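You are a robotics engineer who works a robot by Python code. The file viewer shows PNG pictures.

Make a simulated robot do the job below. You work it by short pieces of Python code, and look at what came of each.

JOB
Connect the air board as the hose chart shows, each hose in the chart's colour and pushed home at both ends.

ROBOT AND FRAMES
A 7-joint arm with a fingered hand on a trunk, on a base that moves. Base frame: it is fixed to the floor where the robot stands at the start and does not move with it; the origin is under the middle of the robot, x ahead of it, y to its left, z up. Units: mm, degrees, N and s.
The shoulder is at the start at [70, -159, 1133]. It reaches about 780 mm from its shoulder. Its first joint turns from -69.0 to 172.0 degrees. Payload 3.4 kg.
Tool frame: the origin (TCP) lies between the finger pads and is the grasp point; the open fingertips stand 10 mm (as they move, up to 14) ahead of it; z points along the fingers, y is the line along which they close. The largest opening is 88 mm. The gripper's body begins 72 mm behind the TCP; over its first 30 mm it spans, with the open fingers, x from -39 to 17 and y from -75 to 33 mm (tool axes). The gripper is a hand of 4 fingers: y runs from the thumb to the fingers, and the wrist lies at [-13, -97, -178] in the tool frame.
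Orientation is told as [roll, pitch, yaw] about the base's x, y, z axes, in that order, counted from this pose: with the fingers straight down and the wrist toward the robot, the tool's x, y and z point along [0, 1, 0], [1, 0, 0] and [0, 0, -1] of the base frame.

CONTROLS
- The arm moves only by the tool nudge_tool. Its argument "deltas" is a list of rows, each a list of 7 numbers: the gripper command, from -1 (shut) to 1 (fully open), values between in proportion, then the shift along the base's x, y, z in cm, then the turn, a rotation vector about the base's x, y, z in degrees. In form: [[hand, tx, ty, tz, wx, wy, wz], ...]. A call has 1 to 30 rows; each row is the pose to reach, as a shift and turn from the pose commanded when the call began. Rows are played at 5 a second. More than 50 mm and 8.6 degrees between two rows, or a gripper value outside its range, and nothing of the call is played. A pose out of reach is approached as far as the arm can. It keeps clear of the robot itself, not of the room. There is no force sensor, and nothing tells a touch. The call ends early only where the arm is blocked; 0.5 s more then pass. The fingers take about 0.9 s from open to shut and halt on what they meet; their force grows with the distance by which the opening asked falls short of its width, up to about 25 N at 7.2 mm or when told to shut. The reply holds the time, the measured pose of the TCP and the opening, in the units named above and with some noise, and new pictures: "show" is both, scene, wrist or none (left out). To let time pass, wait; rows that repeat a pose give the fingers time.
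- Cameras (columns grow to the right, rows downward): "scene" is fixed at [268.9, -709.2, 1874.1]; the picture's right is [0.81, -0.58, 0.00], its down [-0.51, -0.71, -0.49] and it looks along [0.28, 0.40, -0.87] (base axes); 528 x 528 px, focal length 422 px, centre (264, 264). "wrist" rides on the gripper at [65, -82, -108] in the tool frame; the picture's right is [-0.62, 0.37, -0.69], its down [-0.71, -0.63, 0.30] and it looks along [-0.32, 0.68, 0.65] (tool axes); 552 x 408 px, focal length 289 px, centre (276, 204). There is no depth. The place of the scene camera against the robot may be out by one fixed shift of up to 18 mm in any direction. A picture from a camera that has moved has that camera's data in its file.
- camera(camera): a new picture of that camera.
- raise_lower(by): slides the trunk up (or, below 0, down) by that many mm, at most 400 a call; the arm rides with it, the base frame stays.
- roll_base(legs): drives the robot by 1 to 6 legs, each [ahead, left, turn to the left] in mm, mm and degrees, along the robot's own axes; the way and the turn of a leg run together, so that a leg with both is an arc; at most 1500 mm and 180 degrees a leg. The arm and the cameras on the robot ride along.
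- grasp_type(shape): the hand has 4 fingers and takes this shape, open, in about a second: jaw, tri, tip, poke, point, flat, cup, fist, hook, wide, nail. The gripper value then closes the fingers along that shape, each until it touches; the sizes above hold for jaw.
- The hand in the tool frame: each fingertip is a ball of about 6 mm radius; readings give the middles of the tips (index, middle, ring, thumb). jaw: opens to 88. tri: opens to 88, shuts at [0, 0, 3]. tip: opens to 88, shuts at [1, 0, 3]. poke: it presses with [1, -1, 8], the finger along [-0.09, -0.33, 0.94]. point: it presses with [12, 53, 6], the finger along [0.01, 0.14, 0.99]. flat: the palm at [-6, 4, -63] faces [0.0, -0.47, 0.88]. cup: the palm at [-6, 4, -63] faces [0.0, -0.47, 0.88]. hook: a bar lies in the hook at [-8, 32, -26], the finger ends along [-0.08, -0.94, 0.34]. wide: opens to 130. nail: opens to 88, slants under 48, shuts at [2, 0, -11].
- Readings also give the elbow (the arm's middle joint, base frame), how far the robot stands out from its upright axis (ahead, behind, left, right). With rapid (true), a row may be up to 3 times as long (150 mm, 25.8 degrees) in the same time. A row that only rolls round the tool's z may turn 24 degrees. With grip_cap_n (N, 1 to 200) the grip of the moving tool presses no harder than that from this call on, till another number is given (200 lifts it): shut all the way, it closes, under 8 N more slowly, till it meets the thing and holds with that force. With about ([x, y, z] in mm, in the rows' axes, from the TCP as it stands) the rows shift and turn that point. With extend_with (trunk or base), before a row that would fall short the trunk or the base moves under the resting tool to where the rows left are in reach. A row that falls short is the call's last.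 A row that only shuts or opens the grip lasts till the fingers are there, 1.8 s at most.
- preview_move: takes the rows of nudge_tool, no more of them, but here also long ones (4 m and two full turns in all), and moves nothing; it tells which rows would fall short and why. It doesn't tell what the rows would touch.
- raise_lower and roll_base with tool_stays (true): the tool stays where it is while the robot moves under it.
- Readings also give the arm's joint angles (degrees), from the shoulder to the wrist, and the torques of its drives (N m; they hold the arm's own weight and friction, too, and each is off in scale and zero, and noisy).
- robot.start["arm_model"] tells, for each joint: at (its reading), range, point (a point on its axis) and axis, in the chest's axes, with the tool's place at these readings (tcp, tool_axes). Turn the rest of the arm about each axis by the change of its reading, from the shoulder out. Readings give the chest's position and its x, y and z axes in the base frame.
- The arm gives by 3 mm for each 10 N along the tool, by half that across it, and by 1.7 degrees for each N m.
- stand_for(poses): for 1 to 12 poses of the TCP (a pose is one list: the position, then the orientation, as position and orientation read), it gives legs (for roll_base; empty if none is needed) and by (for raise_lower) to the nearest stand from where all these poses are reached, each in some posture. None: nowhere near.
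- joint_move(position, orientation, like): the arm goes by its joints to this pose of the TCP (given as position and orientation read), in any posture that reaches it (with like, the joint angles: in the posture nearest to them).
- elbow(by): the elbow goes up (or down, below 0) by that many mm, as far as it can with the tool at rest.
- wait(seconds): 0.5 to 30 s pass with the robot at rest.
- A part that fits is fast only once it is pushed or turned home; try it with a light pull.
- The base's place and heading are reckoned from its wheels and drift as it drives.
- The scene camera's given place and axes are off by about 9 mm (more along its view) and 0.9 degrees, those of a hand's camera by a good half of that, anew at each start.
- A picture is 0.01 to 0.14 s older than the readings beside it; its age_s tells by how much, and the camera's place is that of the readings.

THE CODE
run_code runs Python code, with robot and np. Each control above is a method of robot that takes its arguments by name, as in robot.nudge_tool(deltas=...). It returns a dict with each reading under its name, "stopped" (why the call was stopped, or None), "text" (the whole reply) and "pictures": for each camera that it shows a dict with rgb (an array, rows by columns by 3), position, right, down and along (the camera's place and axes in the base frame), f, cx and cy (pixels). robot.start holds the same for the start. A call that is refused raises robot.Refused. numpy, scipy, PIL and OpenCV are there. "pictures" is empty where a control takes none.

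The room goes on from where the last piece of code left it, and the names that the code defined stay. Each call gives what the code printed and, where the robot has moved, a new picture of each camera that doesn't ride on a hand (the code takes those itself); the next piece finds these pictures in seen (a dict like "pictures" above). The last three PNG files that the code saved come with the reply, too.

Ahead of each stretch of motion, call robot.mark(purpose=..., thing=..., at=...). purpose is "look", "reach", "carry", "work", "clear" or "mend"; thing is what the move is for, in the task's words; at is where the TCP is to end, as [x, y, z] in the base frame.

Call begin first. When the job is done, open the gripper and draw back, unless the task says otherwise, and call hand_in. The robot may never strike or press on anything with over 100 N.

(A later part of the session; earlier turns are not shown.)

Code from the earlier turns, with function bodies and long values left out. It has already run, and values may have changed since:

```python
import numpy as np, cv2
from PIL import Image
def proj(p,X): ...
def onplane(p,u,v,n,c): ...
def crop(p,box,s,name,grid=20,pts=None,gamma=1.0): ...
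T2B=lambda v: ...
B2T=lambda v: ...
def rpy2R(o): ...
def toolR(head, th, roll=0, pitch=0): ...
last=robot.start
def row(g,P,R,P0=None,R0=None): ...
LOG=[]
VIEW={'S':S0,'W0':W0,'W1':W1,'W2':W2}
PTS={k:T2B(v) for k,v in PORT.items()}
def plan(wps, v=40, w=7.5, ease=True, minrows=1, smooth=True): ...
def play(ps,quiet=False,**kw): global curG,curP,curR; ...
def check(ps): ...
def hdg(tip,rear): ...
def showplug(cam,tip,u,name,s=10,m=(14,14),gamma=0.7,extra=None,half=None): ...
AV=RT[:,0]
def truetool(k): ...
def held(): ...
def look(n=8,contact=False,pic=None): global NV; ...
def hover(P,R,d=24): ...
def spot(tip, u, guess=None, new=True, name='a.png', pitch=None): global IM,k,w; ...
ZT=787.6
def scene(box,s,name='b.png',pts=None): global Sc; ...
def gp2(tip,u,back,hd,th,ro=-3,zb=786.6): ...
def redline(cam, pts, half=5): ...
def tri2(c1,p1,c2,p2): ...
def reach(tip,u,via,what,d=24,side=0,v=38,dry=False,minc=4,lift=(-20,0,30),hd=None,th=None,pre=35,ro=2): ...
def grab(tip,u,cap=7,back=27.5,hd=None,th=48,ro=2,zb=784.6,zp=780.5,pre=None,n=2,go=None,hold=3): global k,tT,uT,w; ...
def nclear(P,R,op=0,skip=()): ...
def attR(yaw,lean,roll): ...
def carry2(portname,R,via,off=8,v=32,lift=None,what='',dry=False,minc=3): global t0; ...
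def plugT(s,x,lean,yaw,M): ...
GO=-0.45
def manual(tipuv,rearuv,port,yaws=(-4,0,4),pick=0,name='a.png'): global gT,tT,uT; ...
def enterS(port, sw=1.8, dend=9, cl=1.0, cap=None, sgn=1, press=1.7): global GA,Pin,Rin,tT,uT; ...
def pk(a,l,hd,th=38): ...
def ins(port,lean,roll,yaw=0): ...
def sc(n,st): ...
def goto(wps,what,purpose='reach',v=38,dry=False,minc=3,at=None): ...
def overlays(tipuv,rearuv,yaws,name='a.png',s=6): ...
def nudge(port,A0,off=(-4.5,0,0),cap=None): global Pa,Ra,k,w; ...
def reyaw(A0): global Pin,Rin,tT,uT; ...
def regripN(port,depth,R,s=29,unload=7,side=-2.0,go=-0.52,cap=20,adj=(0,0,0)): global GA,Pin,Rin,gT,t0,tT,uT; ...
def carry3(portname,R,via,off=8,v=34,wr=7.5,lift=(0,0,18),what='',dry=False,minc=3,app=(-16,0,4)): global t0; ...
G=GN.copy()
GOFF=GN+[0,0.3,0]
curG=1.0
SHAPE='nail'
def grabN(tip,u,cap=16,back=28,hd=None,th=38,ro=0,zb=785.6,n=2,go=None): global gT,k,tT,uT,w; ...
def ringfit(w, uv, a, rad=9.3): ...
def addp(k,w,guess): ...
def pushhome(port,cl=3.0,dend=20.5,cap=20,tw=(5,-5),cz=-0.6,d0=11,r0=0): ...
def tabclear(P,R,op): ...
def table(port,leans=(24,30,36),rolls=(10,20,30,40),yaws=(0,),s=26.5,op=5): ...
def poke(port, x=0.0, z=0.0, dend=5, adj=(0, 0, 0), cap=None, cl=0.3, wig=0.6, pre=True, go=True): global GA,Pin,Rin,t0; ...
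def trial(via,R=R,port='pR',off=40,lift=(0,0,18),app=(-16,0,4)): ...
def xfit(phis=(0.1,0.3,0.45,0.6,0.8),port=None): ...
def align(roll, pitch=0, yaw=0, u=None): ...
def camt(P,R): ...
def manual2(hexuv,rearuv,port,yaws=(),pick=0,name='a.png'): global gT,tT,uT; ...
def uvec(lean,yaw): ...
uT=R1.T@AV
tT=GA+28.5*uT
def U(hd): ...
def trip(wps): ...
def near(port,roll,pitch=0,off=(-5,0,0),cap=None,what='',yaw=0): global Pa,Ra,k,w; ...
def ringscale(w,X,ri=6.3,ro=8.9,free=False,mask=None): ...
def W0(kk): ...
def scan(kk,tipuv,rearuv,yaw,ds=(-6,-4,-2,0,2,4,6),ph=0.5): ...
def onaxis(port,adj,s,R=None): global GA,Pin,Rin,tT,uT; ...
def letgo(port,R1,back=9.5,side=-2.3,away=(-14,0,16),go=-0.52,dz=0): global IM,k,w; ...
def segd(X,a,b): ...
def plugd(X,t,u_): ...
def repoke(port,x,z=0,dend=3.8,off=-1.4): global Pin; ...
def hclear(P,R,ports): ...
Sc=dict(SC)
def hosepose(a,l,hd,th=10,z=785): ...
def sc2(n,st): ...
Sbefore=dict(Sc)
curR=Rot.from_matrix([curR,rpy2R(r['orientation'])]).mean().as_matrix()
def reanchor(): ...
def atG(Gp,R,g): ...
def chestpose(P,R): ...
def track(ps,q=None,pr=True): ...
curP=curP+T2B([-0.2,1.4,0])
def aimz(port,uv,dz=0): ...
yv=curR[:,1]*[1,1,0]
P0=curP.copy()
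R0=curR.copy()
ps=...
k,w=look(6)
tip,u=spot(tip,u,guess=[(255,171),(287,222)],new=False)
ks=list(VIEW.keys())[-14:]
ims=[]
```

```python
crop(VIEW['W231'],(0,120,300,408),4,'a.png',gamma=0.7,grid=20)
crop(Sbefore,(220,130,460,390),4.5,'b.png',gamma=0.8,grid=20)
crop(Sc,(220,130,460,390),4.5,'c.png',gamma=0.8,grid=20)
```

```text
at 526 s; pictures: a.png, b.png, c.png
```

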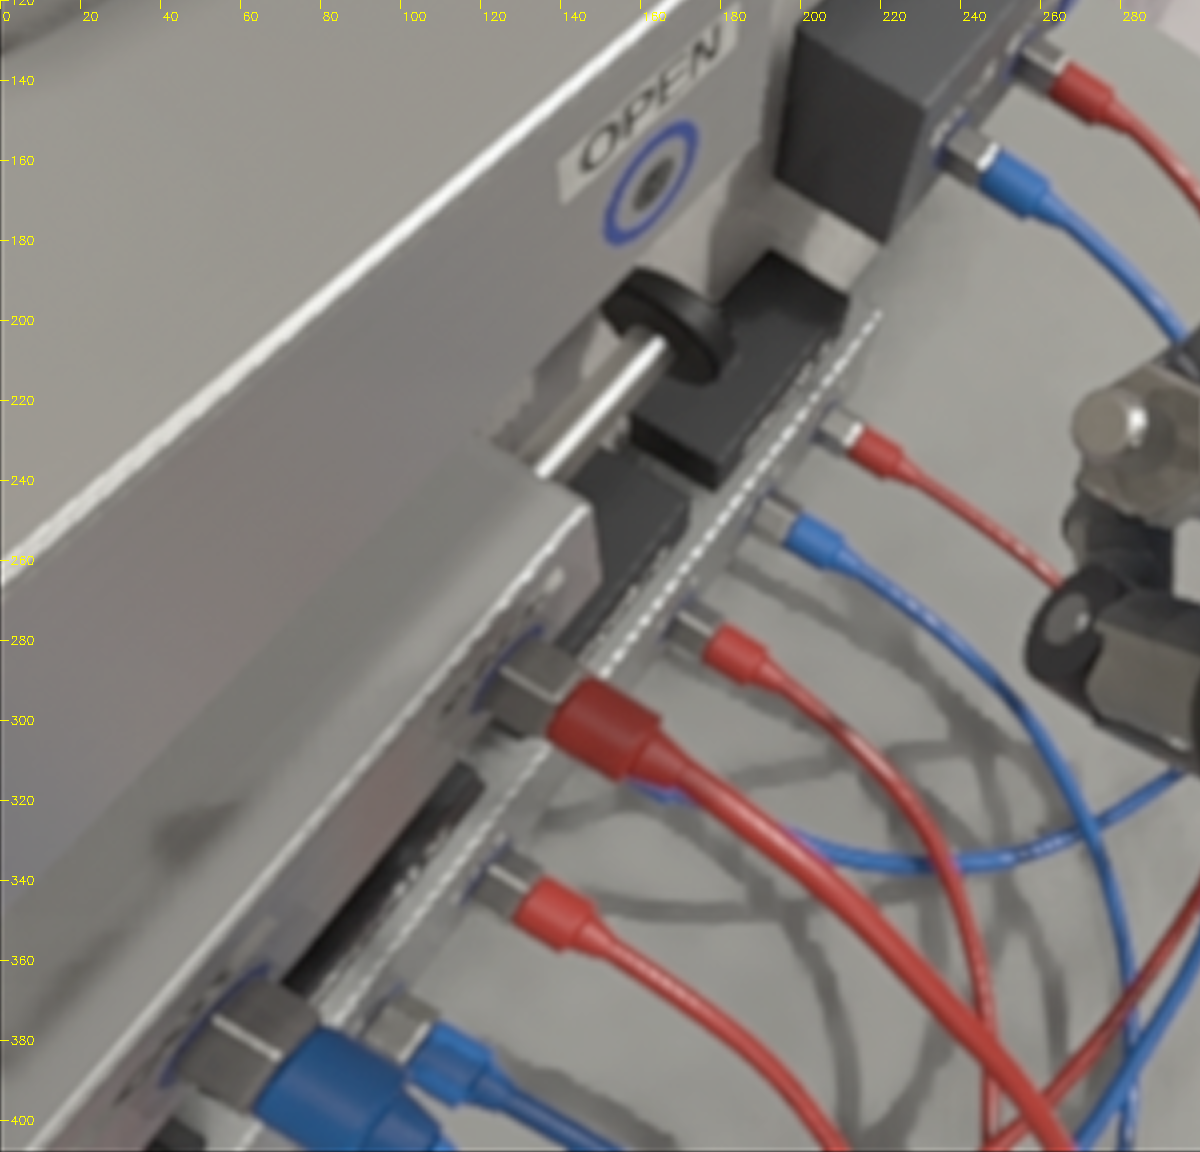

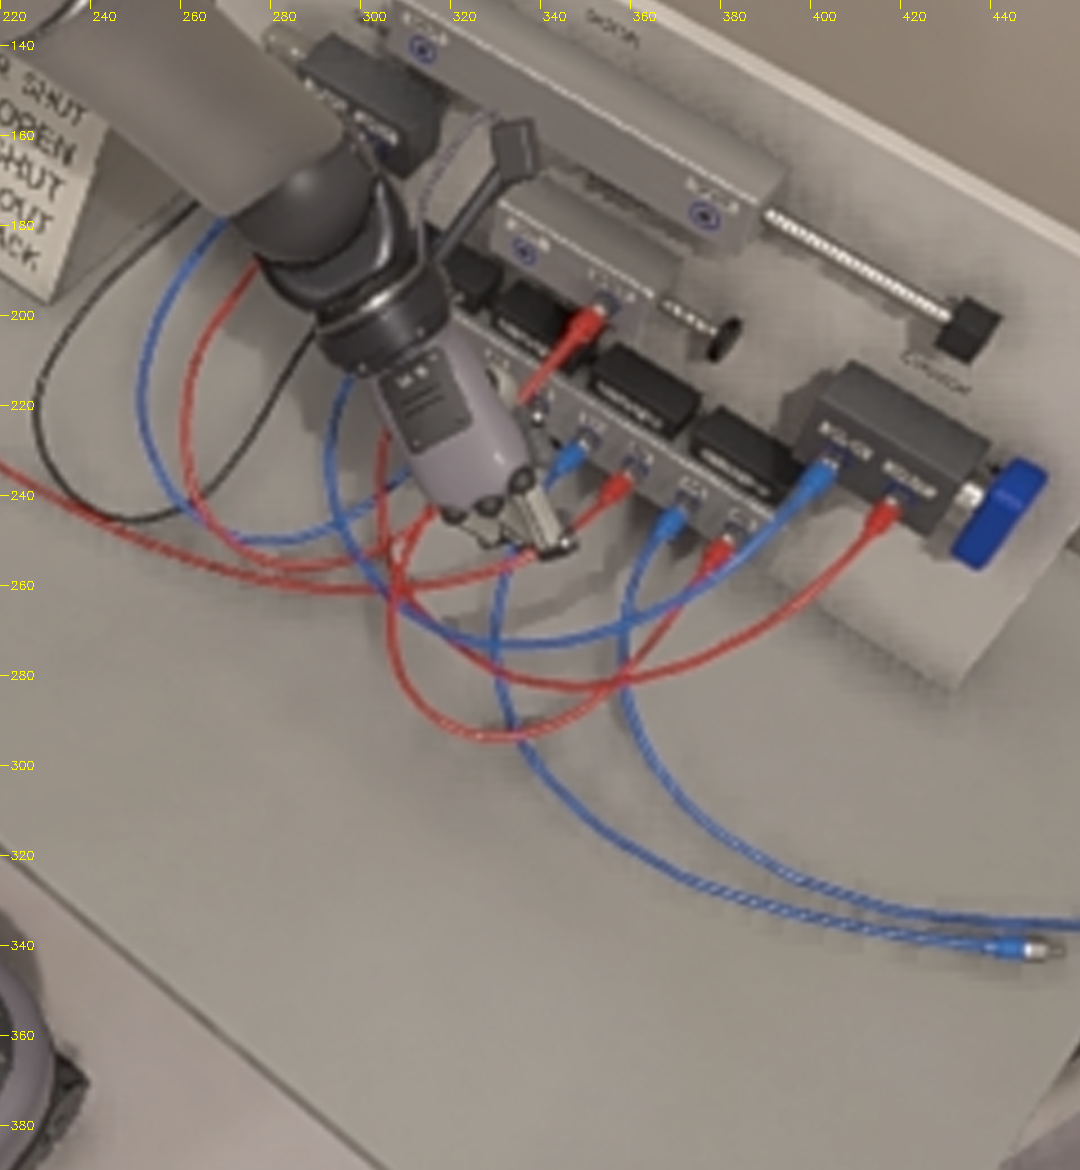

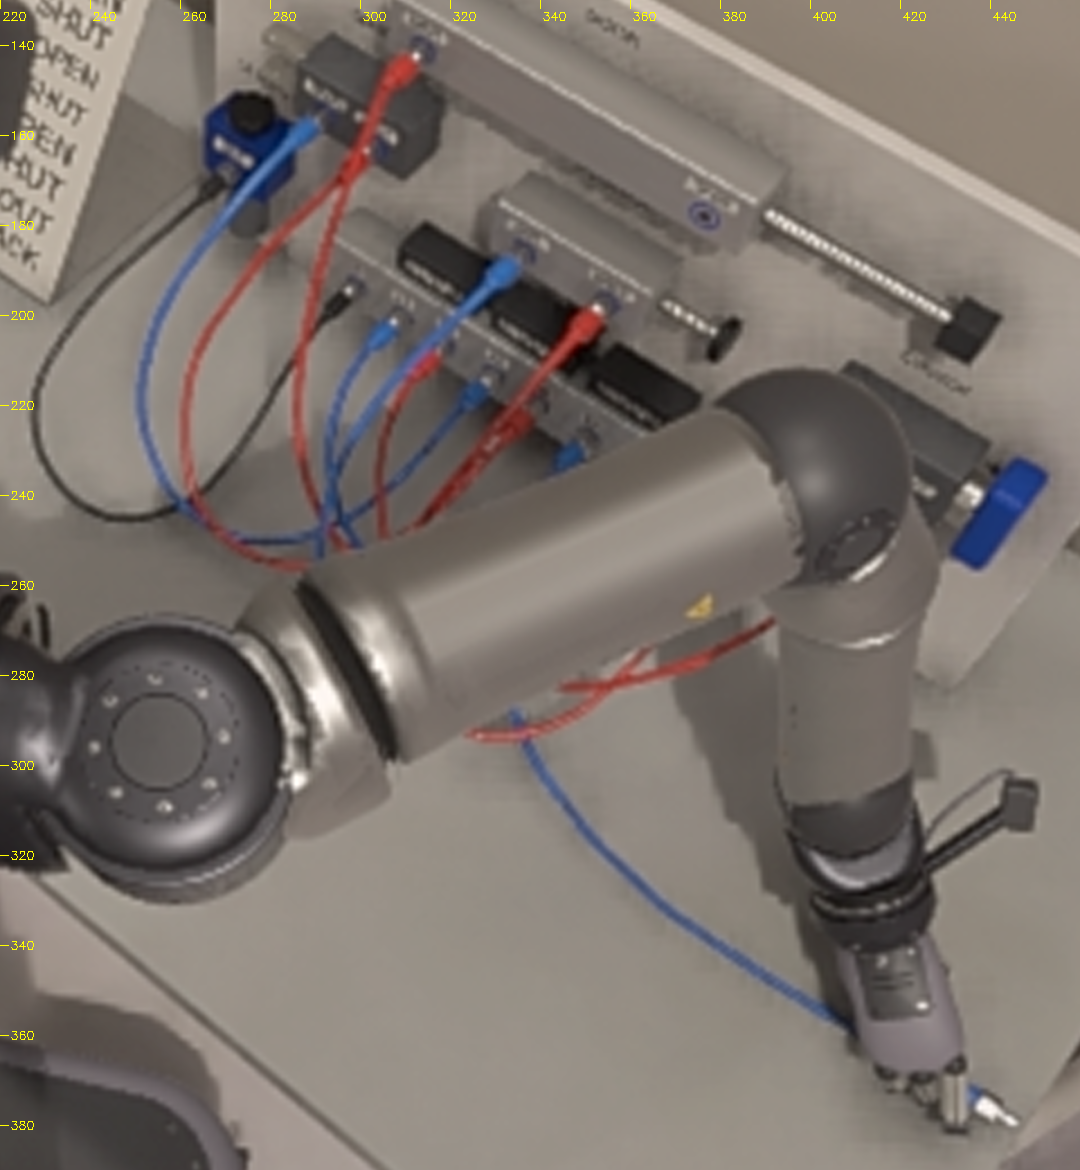

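```python
P,R=gp2(tip,u,28,hdg(tip,tip-u),38,0,787)
wps=[(curP+T2B([-1.0,-0.5,13]),curR,0.1),(hover(P,R),R,GO)]
print(B2T(P).round(1),B2T(hover(P,R)).round(1))
print(trip(wps));print(hclear(P,R,['cR','cL']),hclear(hover(P,R),R,['cR','cL']))
ps=plan(wps,v=25)
for p_,r_,g_ in ps:
    op=18+(g_+0.45)/0.55*15
    print(B2T(p_).round(1),round(g_,2),'idx',B2T(p_+r_@[1,op,-11.5]).round(1),'th',B2T(p_+r_@[0,-op,-11]).round(1),'mid',B2T(p_+r_@np.array(last['fingertips'][1])).round(1),'ring',B2T(p_+r_@np.array(last['fingertips'][2])).round(1))
print(check(ps+[(P,R,GO)]))
print(last['fingertips'])
# history of table pinches
for i,r in enumerate(LOG):
    if 'fingertips' in r and i>0 and 'fingertips' in LOG[i-1]:
        f=np.array(r['fingertips']);f0=np.array(LOG[i-1]['fingertips']);z=r['position'][2]
        if z<800 and np.linalg.norm(f[0]-f[3])<25 and np.linalg.norm(f0[0]-f0[3])>28:
            Rr=rpy2R(r['orientation']);nx=next((x for x in LOG[i+1:] if x['position'][2]>820),None);g=np.array(nx['fingertips']) if nx else None
            print(r['clock'],'zi %.1f zt %.1f'%((r['position']+Rr@f[0])[2],(r['position']+Rr@f[3])[2]),'lean %.0f'%np.degrees(np.arccos(-Rr[2,2])),f[0],f[3],'->',None if g is None else (g[0].tolist(),g[3].tolist()))
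```

```text
[ 607.1 -891.7  777. ] [ 605.6 -877.   795.9]
(7, (66.5, 'wrist', 'disc'), (197.6, 'thMCP', 'board'), 'every row is in reach')
[('cR', 66.3, 'wrist', 'hose'), ('cL', 103.5, 'wrist', 'hose')] [('cR', 45.5, 'wrist', 'hose'), ('cL', 84.2, 'wrist', 'hose')]
[ 619.7 -865.   792.1] 0.1 idx [ 591.8 -883.   802.9] th [ 641.9 -840.1  802. ] mid [ 605.9 -844.1  823.1] ring [ 597.9 -831.9  824.4]
[ 617.2 -867.1  793.5] 0.0 idx [ 589.6 -880.3  804.4] th [ 639.5 -845.8  802.9] mid [ 605.2 -843.8  823.5] ring [ 598.5 -830.9  824.3]
[ 614.6 -869.3  794. ] -0.1 idx [ 588.  -877.7  804.9] th [ 636.5 -851.6  803.1] mid [ 604.8 -843.8  823. ] ring [ 599.6 -830.2  823.2]
[ 612.  -871.6  794.6] -0.2 idx [ 587.1 -875.6  805.2] th [ 633.  -857.   803.5] mid [ 604.7 -844.   822.5] ring [ 600.9 -829.9  822.1]
[ 609.4 -873.8  795.1] -0.3 idx [ 586.7 -873.9  805.4] th [ 629.1 -861.9  803.9] mid [ 604.7 -844.6  821.9] ring [ 602.6 -830.2  821. ]
[ 606.8 -876.   795.7] -0.4 idx [ 586.9 -872.9  805.5] th [ 624.8 -866.5  804.4] mid [ 605.  -845.5  821.3] ring [ 604.5 -831.   819.8]
[ 605.6 -877.   795.9] -0.45 idx [ 587.  -872.6  805.6] th [ 622.8 -868.4  804.6] mid [ 605.2 -846.   821.1] ring [ 605.3 -831.6  819.3]
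every row is in reach
[[0.5, 33.5, -11.7], [-8.8, -2.8, -38.8], [-21.2, -4.5, -46.3], [-0.1, -30.5, -11.0]]
11.0 zi 798.4 zt 796.2 lean 32 [8.1 5.7 3.3] [ 0.8 -3.9  1.3] -> ([7.4, 3.0, 3.2], [-0.7, 2.2, 2.3])
14.4 zi 793.6 zt 789.9 lean 28 [ 6.2 11.1  2.9] [ 0.4 -7.7  1.1] -> ([7.4, 3.0, 3.2], [-0.7, 2.2, 2.3])
23.6 zi 789.3 zt 788.7 lean 35 [0.7 9.5 1.6] [  0.2 -11.2   0.7] -> ([0.4, 4.5, 4.1], [3.6, -15.1, 2.9])
27.0 zi 787.2 zt 788.7 lean 35 [0.4 4.5 4.1] [  2.5 -15.4   2.5] -> ([0.4, 4.5, 4.1], [3.6, -15.1, 2.9])
68.7 zi 788.7 zt 789.1 lean 35 [ 0.9 10.   2.4] [ 2.1 -9.1  1.7] -> ([1.0, 10.8, 3.3], [1.7, -9.8, 1.7])
77.8 zi 788.7 zt 788.8 lean 35 [0.7 9.6 3.6] [  0.3 -11.9   1.9] -> ([0.7, 9.6, 3.6], [0.3, -11.9, 1.9])
102.3 zi 788.3 zt 787.4 lean 36 [1.  8.3 3.3] [  1.5 -11.7   3.4] -> ([1.1, 9.1, 3.8], [3.0, -11.9, 2.4])
132.2 zi 788.6 zt 789.0 lean 36 [0.9 8.7 2.7] [  2.9 -10.9   2.5] -> ([1.0, 9.0, 4.3], [3.7, -11.5, 2.4])
158.0 zi 787.1 zt 788.4 lean 36 [0.2 8.3 3.1] [  2.9 -12.4   2.2] -> ([1.3, 7.6, 4.2], [4.3, -12.2, 3.2])
169.7 zi 788.3 zt 789.3 lean 48 [0.3 8.  3.7] [  1.4 -13.    1.6] -> ([0.3, 8.0, 3.7], [1.6, -14.3, 2.8])
183.9 zi 788.3 zt 788.8 lean 44 [1.1 9.4 2.8] [  2.1 -12.8   1.5] -> ([1.5, 10.3, 4.4], [3.0, -11.8, 1.8])
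203.7 zi 787.4 zt 787.9 lean 48 [ 1.1 10.2  2.3] [  1.  -11.3   2.4] -> ([0.6, 10.1, 3.6], [1.0, -11.3, 2.4])
218.0 zi 789.9 zt 790.8 lean 31 [0.8 7.9 3.3] [ -0.5 -13.2   1.6] -> ([0.8, 7.9, 3.3], [-0.5, -13.2, 1.6])
231.3 zi 785.9 zt 788.0 lean 49 [ 1.5 12.   5. ] [  1.6 -10.    2.8] -> ([0.5, 11.2, 3.7], [0.4, -10.5, 2.9])
240.9 zi 789.0 zt 788.0 lean 39 [  2.8   7.7 -11.3] [  2.1 -14.4 -10.7] -> ([2.8, 7.8, -10.0], [2.1, -14.4, -10.7])
258.2 zi 788.7 zt 788.9 lean 38 [  3.4   6.3 -11.2] [  1.9 -13.3 -12.7] -> ([3.7, 8.0, -10.4], [2.0, -11.7, -11.5])
275.0 zi 789.0 zt 789.0 lean 38 [  3.7   7.1 -11. ] [  2.9 -13.2 -11.5] -> ([3.2, 7.2, -9.4], [-0.6, -13.4, -11.3])
297.7 zi 788.6 zt 790.1 lean 52 [1.3 9.8 2.5] [  1.4 -12.    1.4] -> ([-0.3, 10.7, 3.6], [0.0, -11.9, 1.8])
329.0 zi 788.3 zt 789.1 lean 38 [  4.7   9.7 -10.7] [  2.5 -11.6 -13.4] -> ([2.7, 8.0, -10.4], [-1.2, -12.7, -11.7])
348.4 zi 778.2 zt 785.6 lean 21 [  3.1   8.4 -10.5] [  2.2 -13.2 -12.7] -> ([3.8, 8.3, -10.4], [2.8, -12.9, -10.8])
370.9 zi 787.0 zt 787.2 lean 38 [  2.9  10.9 -12. ] [  1.8  -9.7 -13.2] -> ([2.1, 10.6, -10.1], [3.9, -9.9, -11.9])
395.5 zi 787.8 zt 787.7 lean 38 [  2.6   7.4 -10.7] [  1.3 -12.2 -11.7] -> ([2.7, 7.3, -9.7], [1.7, -13.0, -12.2])
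416.7 zi 786.9 zt 785.9 lean 33 [  2.4   7.9 -10.5] [  1.1 -11.7 -11. ] -> ([3.4, 7.5, -10.9], [1.1, -11.7, -11.0])
441.3 zi 788.6 zt 787.7 lean 38 [  2.8   4.  -10.7] [  1.5  -9.3 -10.7] -> ([5.2, 5.4, -9.9], [-1.2, -12.0, -11.5])
459.4 zi 787.5 zt 788.1 lean 37 [  2.9   6.3 -11.1] [  1.6 -12.5 -12.1] -> ([5.2, 5.4, -9.9], [-1.2, -12.0, -11.5])
486.9 zi 789.0 zt 789.6 lean 38 [  2.8   7.1 -11.2] [  2.2 -11.8 -12.5] -> ([2.8, 7.1, -11.2], [2.2, -11.8, -12.5])
506.1 zi 787.7 zt 787.7 lean 38 [  3.5  10.  -10. ] [  1.7 -10.2 -11.5] -> ([4.3, 3.8, -9.8], [0.1, -3.6, -10.5])
at 526 s; pictures: scene
```

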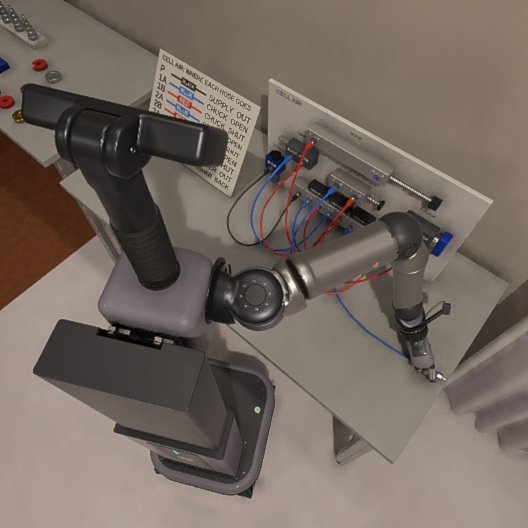

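```python
robot.mark(purpose='mend',thing='free plug of the blue hose from 3A',at=[float(x) for x in P])
play(plan(wps,v=30))
tip,u=spot(tip,u)
```

```text
t 527.9 tcp [ 605.9 -875.9  795.8] err [ 0.4  1.1 -0.1] 0.4 gap 24.2 q [100, 56, -11, 73, 123, 58, 26]
plug [ 609.1 -914.4  787.6] hd -84.0 moved [-0.1 -0.8  0. ] fit 0.22 pitch 4.1
at 528 s; pictures: scene, a.png
```

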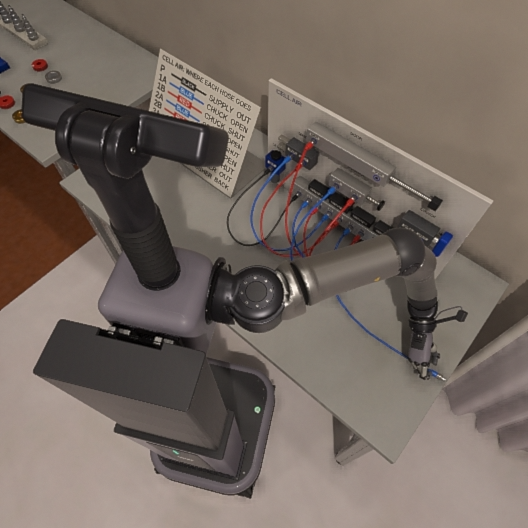

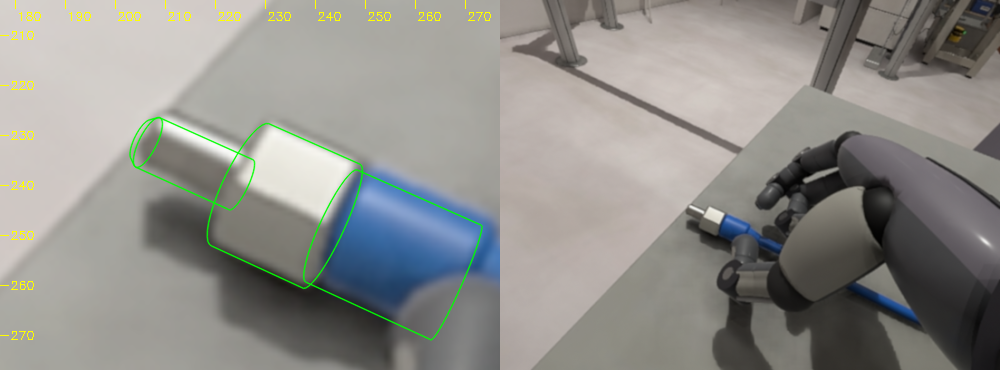

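```python
P,R=gp2(tip,u,28,hdg(tip,tip-u),38,0,787)
robot.mark(purpose='reach',thing='free plug of the blue hose from 3A',at=[float(x) for x in P])
print(grabN(tip+1.9*R[:,1],u,cap=16,back=28.5,zb=787.0))
f=np.array(last['fingertips']);Rr=rpy2R(last['orientation'])
print([round((last['position']+Rr@f[i])[2],1) for i in (0,3)],np.linalg.norm(f[0]-f[3]))
k,w=look(8,contact=True);Pa,Ra=truetool(k)
showplug(w,Pa+Ra@tT,Ra@uT,'a.png',s=9,half=(56,48),gamma=0.6)
crop(VIEW['W223'],(195,185,320,290),8,'b.png',gamma=0.6,grid=10);None
```

```text
defl [0.6 0.4 1.4] [  7.5   7.8 -11. ] [  1.9 -12.7 -12.6]
True
[np.float64(791.7), np.float64(789.6)] 21.311264626952575
at 531 s; pictures: scene, a.png, b.png
```

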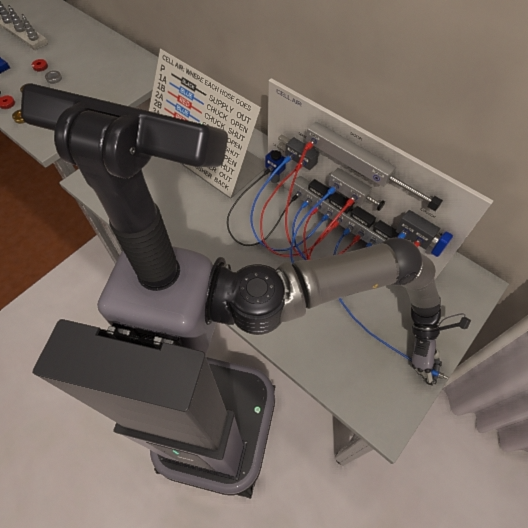

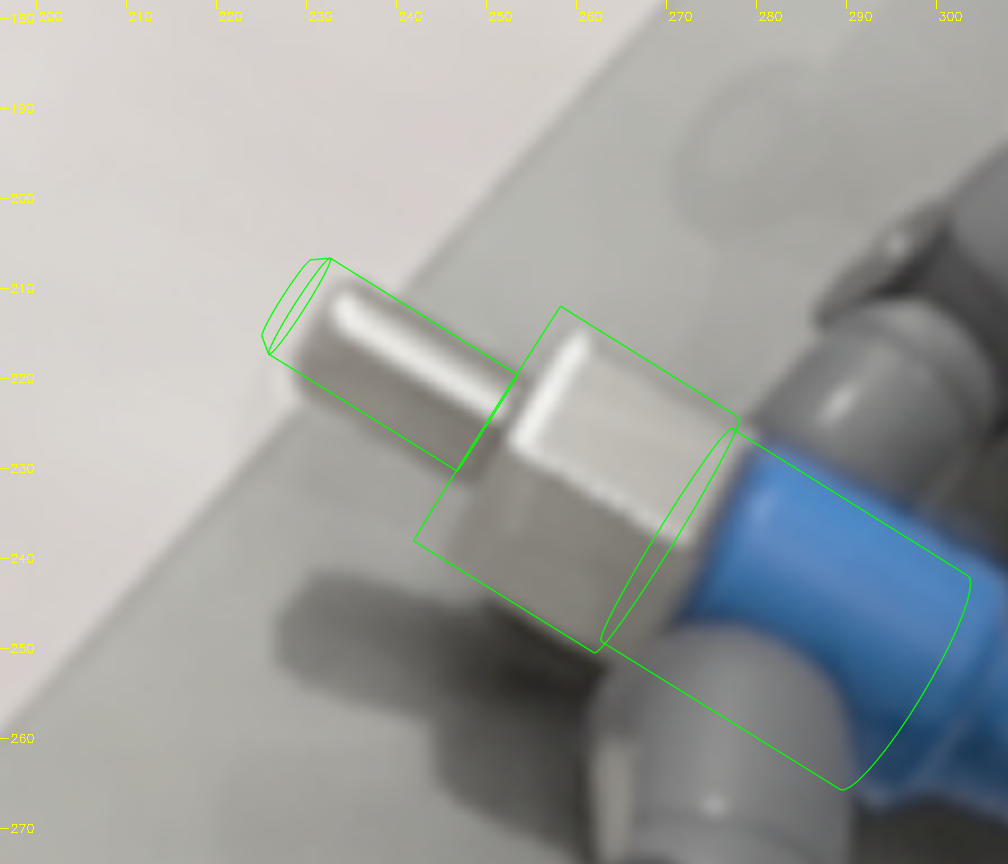

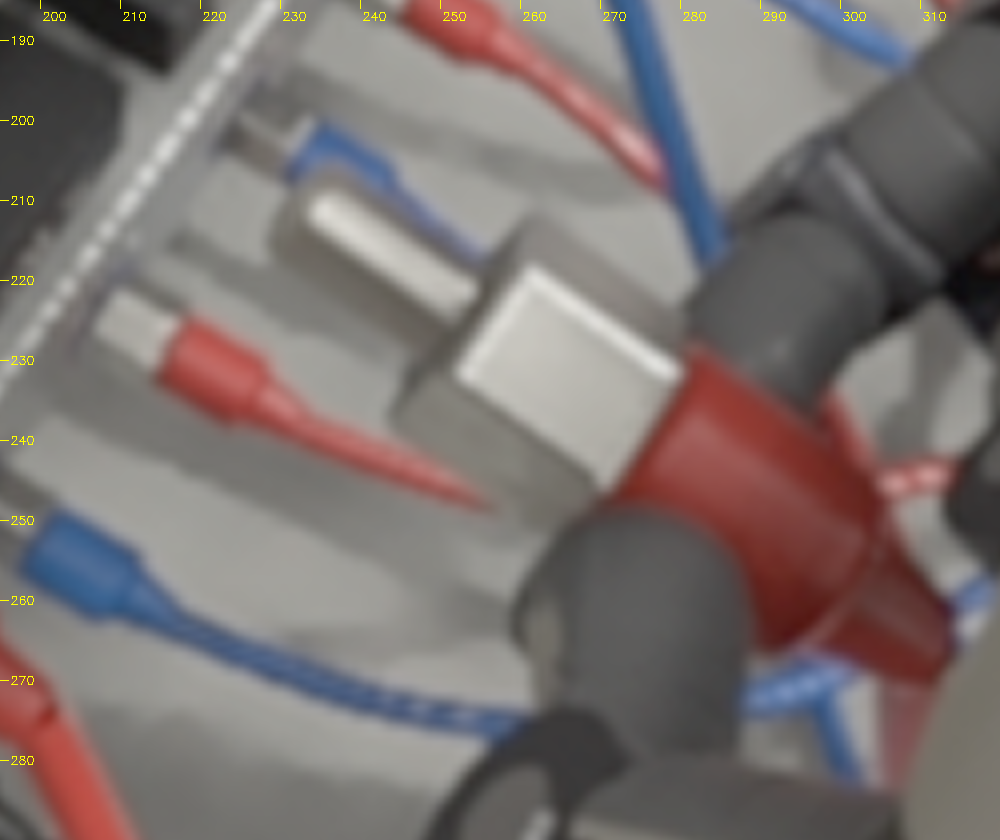

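```python
for r in LOG[-4:]: print(r['clock'],r['fingertips'],r['finger_gap'])
r=robot.camera(camera='wrist');print(r.get('fingertips'),r.get('finger_gap'))
Rd=attR(0,24,4)
for name,via in dict(
 A=[([612,-872,850],toolR(-76,38,0)),([612,-820,930],toolR(-58,36,0)),([622,-735,1000],toolR(-42,33,0)),([655,-640,1050],toolR(-28,30,0)),([695,-555,1075],attR(-12,27,3))],
 B=[([606,-865,850],toolR(-78,38,0)),([595,-800,920],toolR(-64,36,0)),([600,-710,985],toolR(-50,33,0)),([635,-625,1040],toolR(-34,30,0)),([688,-550,1072],attR(-14,27,3))]).items():
    ps=carry3('dR',Rd,via,off=40,app=(-10,-12,2),dry=True,v=30)
    sh=T2B([324,-536,1189])
    print(name,'wrist-shoulder',[int(np.linalg.norm(p+r_@[-13,-97,-178]-sh)) for p,r_,g in ps])
    print([hclear(p,r_,['cR'])[0][1] for p,r_,g in ps])
```

```text
514.8 [[4.3, 3.8, -9.8], [-7.4, -2.0, -49.1], [-21.2, -3.1, -55.2], [0.7, -3.9, -11.4]] 0.0
525.7 [[0.5, 33.5, -11.7], [-8.8, -2.8, -38.8], [-21.2, -4.5, -46.3], [-0.1, -30.5, -11.0]] 48.8
527.9 [[1.8, 17.3, -10.5], [-7.3, -3.6, -39.5], [-21.1, -5.8, -47.0], [0.8, -18.2, -12.4]] 24.2
530.2 [[7.5, 7.8, -11.0], [-7.2, -2.6, -43.2], [-20.6, -6.2, -48.9], [1.9, -12.7, -12.6]] 9.8
None None
20 rows (67.9, 'wrist', 'disc') (65.8, 'thTip', 'door') every row is in reach
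A wrist-shoulder [504, 479, 455, 425, 396, 367, 344, 325, 307, 292, 287, 285, 286, 290, 296, 304, 313, 320, 329, 340]
[60.8, 41.5, 30.8, 29.7, 44.5, 64.3, 76.0, 82.6, 78.1, 73.9, 72.6, 79.7, 89.3, 103.7, 112.2, 124.8, 139.4, 147.7, 154.3, 157.4]
20 rows (68.0, 'wrist', 'disc') (65.8, 'thTip', 'door') every row is in reach
B wrist-shoulder [504, 478, 453, 424, 394, 365, 341, 322, 305, 290, 285, 283, 283, 287, 295, 304, 315, 320, 328, 340]
[60.8, 39.9, 27.0, 22.8, 35.7, 54.0, 67.1, 72.9, 70.2, 67.8, 70.4, 80.8, 93.6, 108.2, 116.7, 129.6, 144.5, 149.2, 154.3, 157.4]
at 531 s; pictures: scene
```

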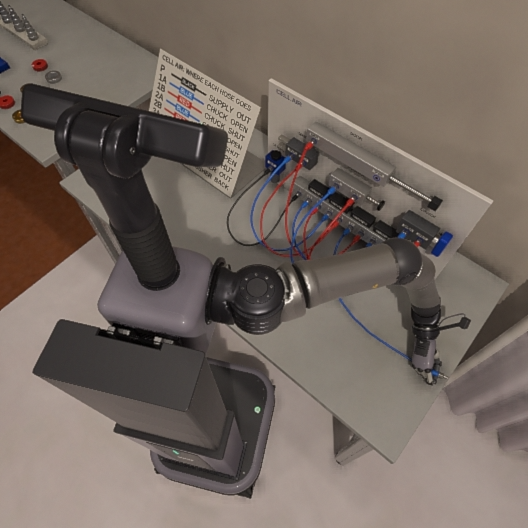

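```python
for i in range(3):
    r=robot.preview_move(deltas=[row(-1,curP,curR)]);print(r.get('fingertips'),r['text'][:300].replace('\n',' | '))
print(list(r.keys()))
```

```text
None every row is in reach | fingertips at the last pose, as now bent (base frame): [[807.0, -702.0, 787.0], [806.0, -669.0, 811.0], [803.0, -655.0, 806.0], [824.0, -694.0, 788.0]]
None every row is in reach | fingertips at the last pose, as now bent (base frame): [[807.0, -702.0, 787.0], [806.0, -669.0, 811.0], [803.0, -655.0, 806.0], [824.0, -694.0, 788.0]]
None every row is in reach | fingertips at the last pose, as now bent (base frame): [[807.0, -702.0, 787.0], [806.0, -669.0, 811.0], [803.0, -655.0, 806.0], [824.0, -694.0, 788.0]]
['stopped', 'text', 'every row is in reach', 'fingertips at the last pose, as now bent (base frame)', 'pictures']
at 531 s; pictures: scene
```

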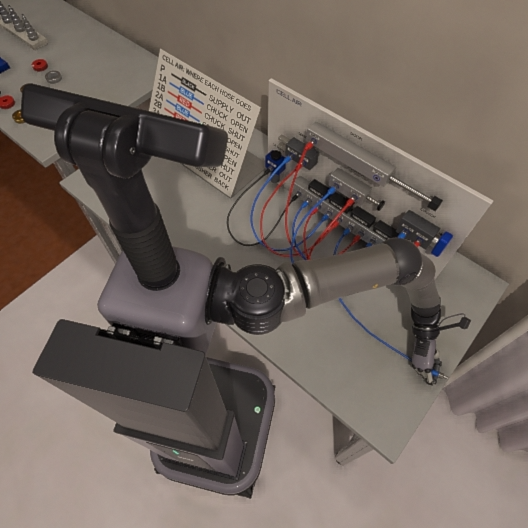

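```python
ft=np.array(r['fingertips at the last pose, as now bent (base frame)']);ftl=(ft-curP)@curR;print(ftl.round(1),np.linalg.norm(ft[0]-ft[3]))
if 18<np.linalg.norm(ft[0]-ft[3])<21.5 and ftl[0][0]<5:
    gT=np.array([2.3,-2.0,-11.7]);tT=gT+28*uT
    via=[([614,-876,855],toolR(-75,38,0)),([612,-822,932],toolR(-58,36,0)),([620,-735,1000],toolR(-43,33,0)),([652,-640,1050],toolR(-29,30,0)),([695,-555,1075],attR(-12,27,3))]
    ps=carry3('dR',Rd,via,off=40,app=(-10,-12,2),dry=True,v=28,wr=6)
    PS=ps;print([B2T(p).round(0).tolist() for p,_,_ in ps[:6]])
    robot.mark(purpose='carry',thing='free plug of the blue hose from 3A, to DOOR OPEN',at=[float(x) for x in ps[-1][0]])
    r=play(ps[:2]);print(r['fingertips'][0],r['fingertips'][3])
    k,w=look(6);Pa,Ra=truetool(k)
    showplug(w,Pa+Ra@tT,Ra@uT,'a.png',s=9,half=(56,48),gamma=0.6)
```

```text
[[  2.1   8.4 -11. ]
 [ -7.7  -2.5 -49.1]
 [-21.9  -4.8 -53.9]
 [  1.7 -10.4 -12.7]] 18.81488772222678
22 rows (68.3, 'wrist', 'disc') (63.1, 'thTip', 'door') every row is in reach
[[605.0, -892.0, 792.0], [609.0, -886.0, 818.0], [612.0, -879.0, 844.0], [614.0, -867.0, 868.0], [613.0, -851.0, 890.0], [613.0, -836.0, 912.0]]
t 532.0 tcp [ 609.1 -885.6  817.3] err [ 0.6  0.4 -0.7] 0.4 gap 7.1 q [105, 56, -16, 76, 120, 56, 24]
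[3.4, 8.7, -9.9] [2.2, -12.0, -11.4]
at 532 s; pictures: scene, a.png
```

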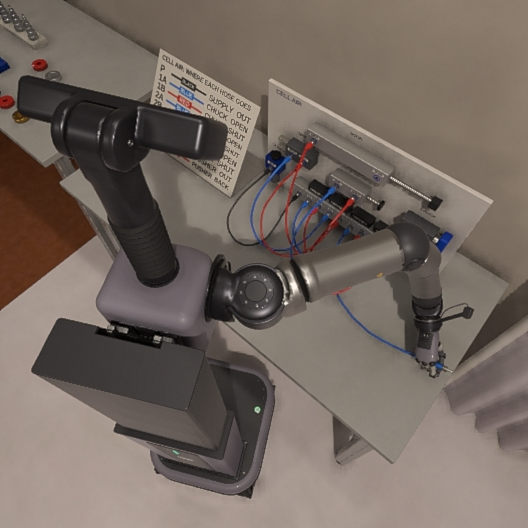

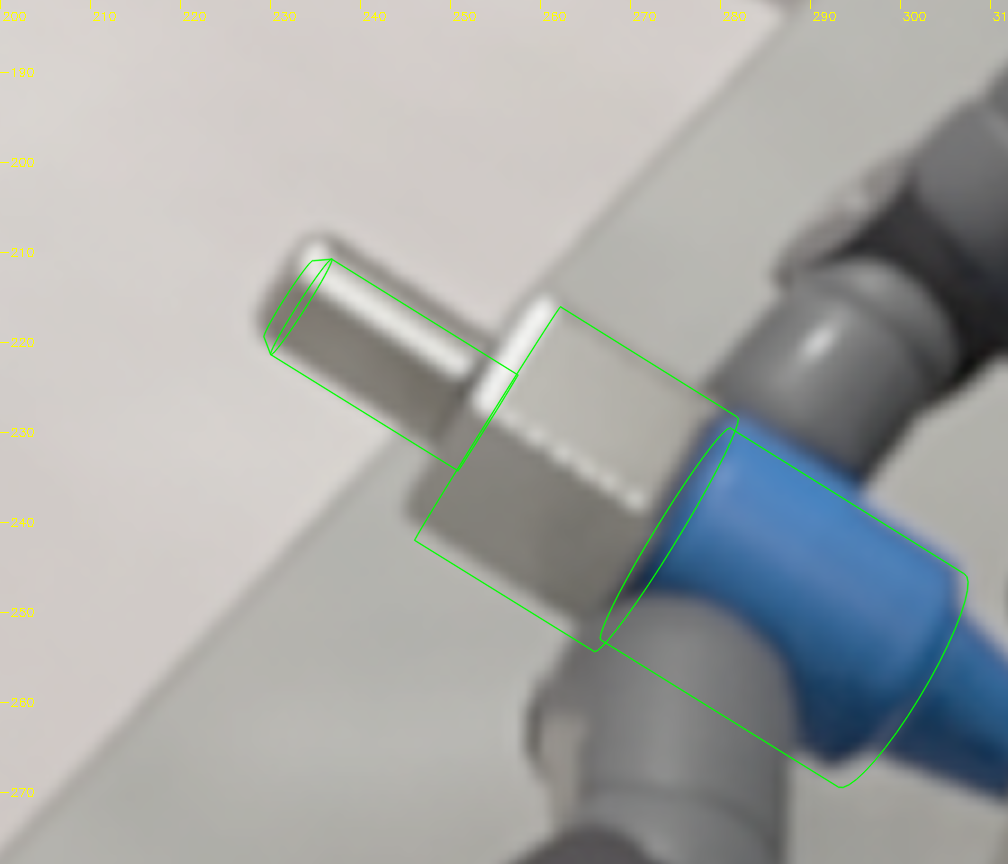

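```python
r=play(PS[2:]);t0=np.array(r['joint torques']);print('held' if held() else 'LOST',r['fingertips'][0],r['fingertips'][3])
k,w=look(10);k40=k;Pa,Ra=truetool(k)
showplug(w,Pa+Ra@tT,Ra@uT,'a.png',s=9,half=(56,48),gamma=0.6)
print(proj(w,PTS['dR']))
crop(w,(0,0,552,408),2,'b.png',gamma=0.7,grid=40,pts=[proj(w,PTS['dR'])])
scene((220,110,460,350),4.5,'c.png')
```

```text
t 536.9 tcp [ 726.5 -503.4 1069.6] err [-0.5  0.5  0.2] 0.3 gap 7.0 q [158, 12, -2, 119, 113, 55, -11]
held [3.4, 8.7, -9.9] [0.5, -11.5, -11.6]
[160.4325761  169.92998629]
at 537 s; pictures: scene, a.png, b.png, c.png
```

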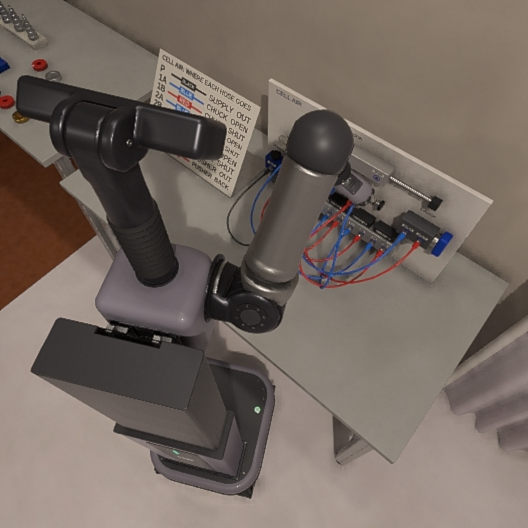

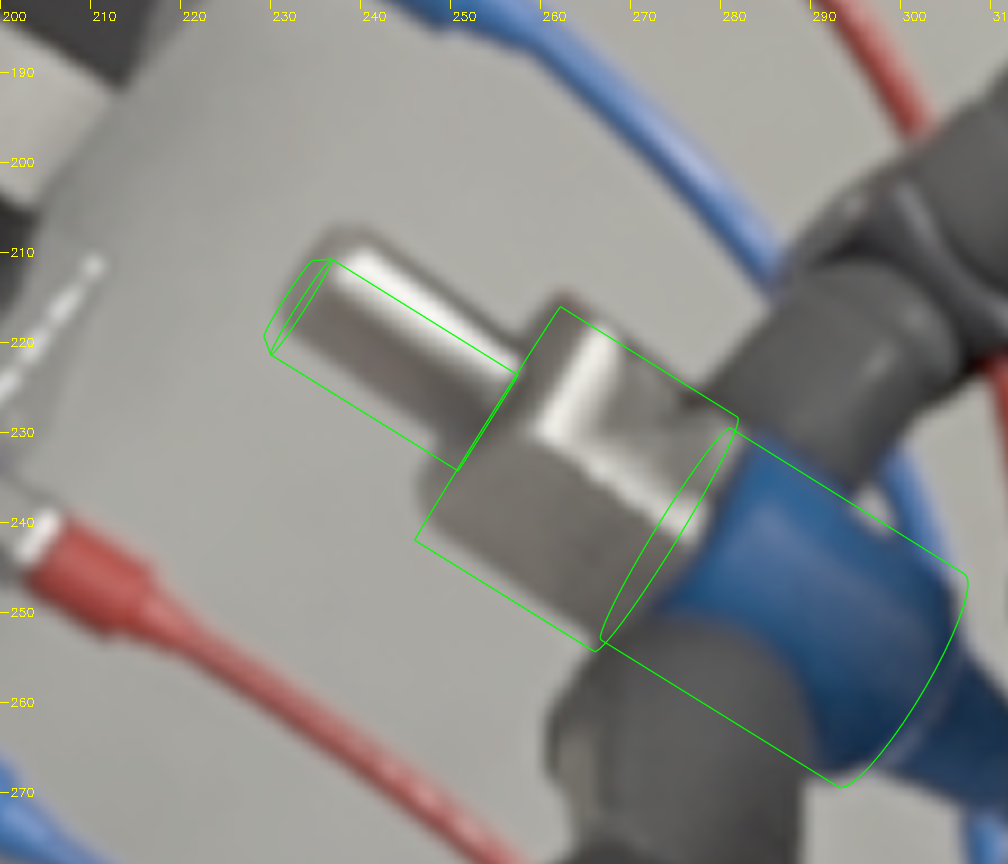

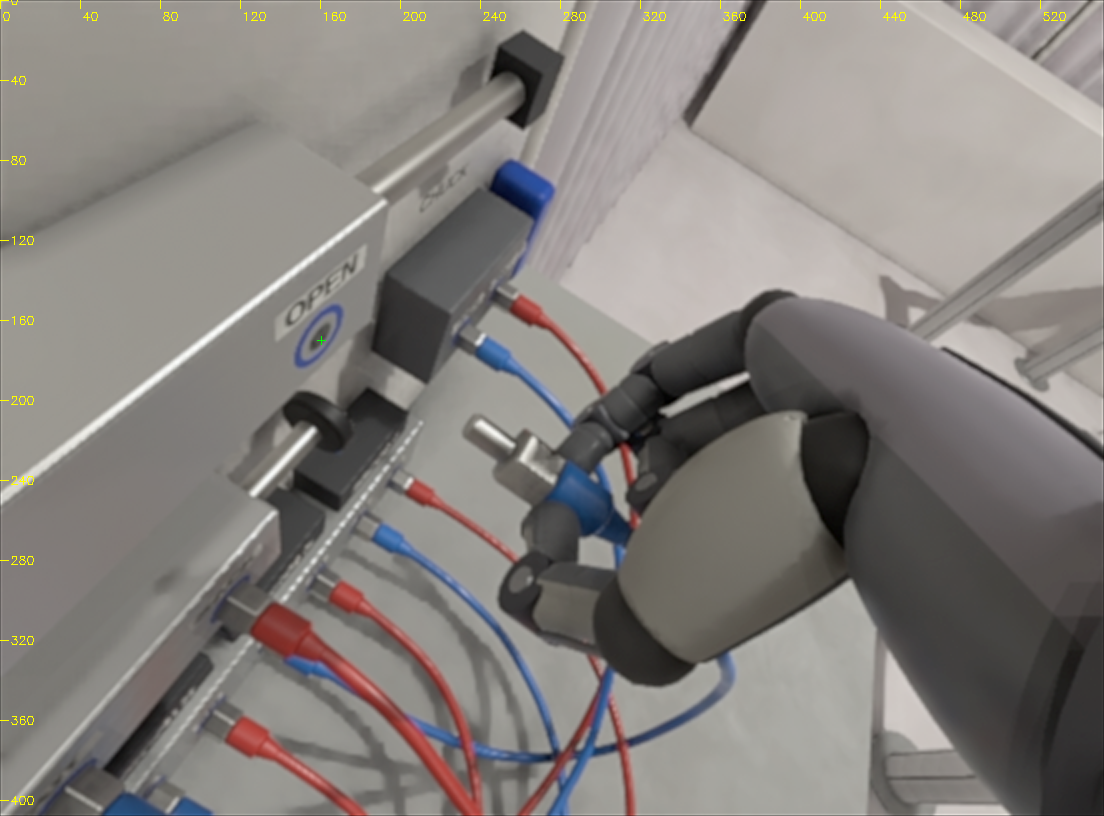

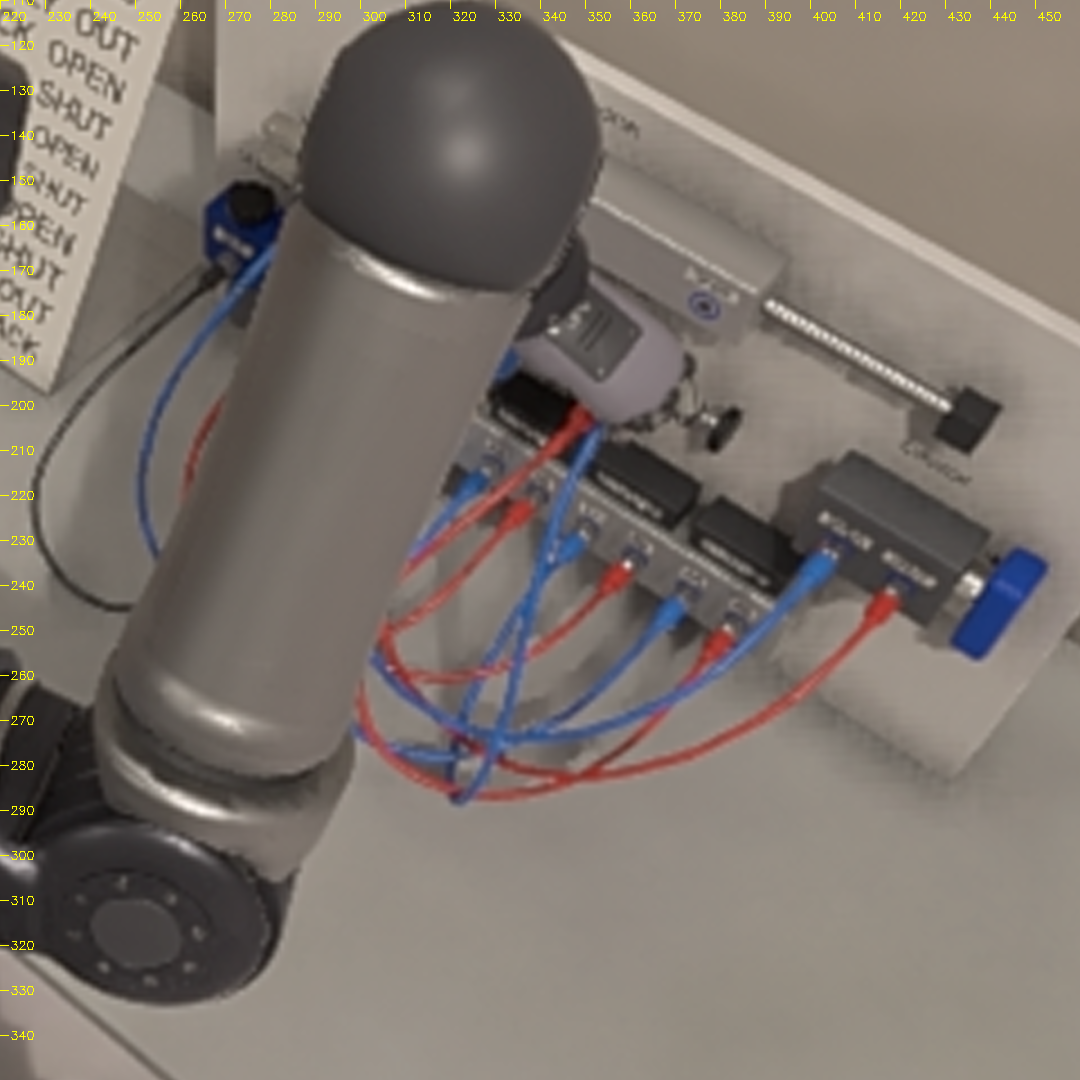

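```python
manual((235.3,213.0),(299,258),'dR',yaws=(-4,4),pick=0)
xfit(port='dR')
uv,sc_=ringfit(w,(159,168),B2T(PTS['dR'])[0]);print(uv,sc_,B2T(onplane(w,*uv,AV,B2T(PTS['dR'])[0])-PTS['dR']).round(1))
crop(w,(222,198,312,280),12,'b.png',gamma=0.6,grid=5);None
```

```text
yaw -4 s,x,lean [27.7 -0.3 23.8] [-0.5 -0.3  0.4  0.4] tip-port [-40.5  -2.6  -1.5] [ 1.   -0.07 -0.  ]
yaw 4 s,x,lean [27.3 -0.2 13.3] [ 0.1  0.1 -0.1 -0.2] tip-port [-41.3   0.8   3.9] [0.98 0.06 0.19]
yaw 0 s,x,lean [27.4 -0.3 18.3] [-0.3 -0.3  0.3  0.4] tip-port [-40.8  -0.9   1.3] [ 1.  -0.   0.1]
0.1 0.46 [-40.2  -0.    3. ] [0.979 0.045 0.2  ] yaw 3.2 lean 12.7 [ 0.91  0.09 -0.8  -6.42  0.1 ]
0.3 0.46 [-40.1  -0.3   3.1] [0.979 0.03  0.2  ] yaw 2.3 lean 12.6 [ 1.02  0.05 -1.56 -5.95  0.11]
0.45 0.47 [-40.1  -0.3   2.9] [0.983 0.05  0.178] yaw 3.4 lean 13.9 [ 0.96 -0.33  0.1  -5.51  0.88]
0.6 0.47 [-40.1  -0.3   2.9] [0.983 0.051 0.178] yaw 3.5 lean 14.0 [ 0.98 -0.33  0.2  -5.55  0.88]
0.8 0.47 [-40.1  -0.2   2.9] [0.983 0.054 0.178] yaw 3.6 lean 14.0 [ 0.96 -0.33  0.31 -5.64  0.88]
[159.96682436 168.11674089] 0.9530640017661838 [0.  0.4 1.8]
at 537 s; pictures: a.png, b.png
```

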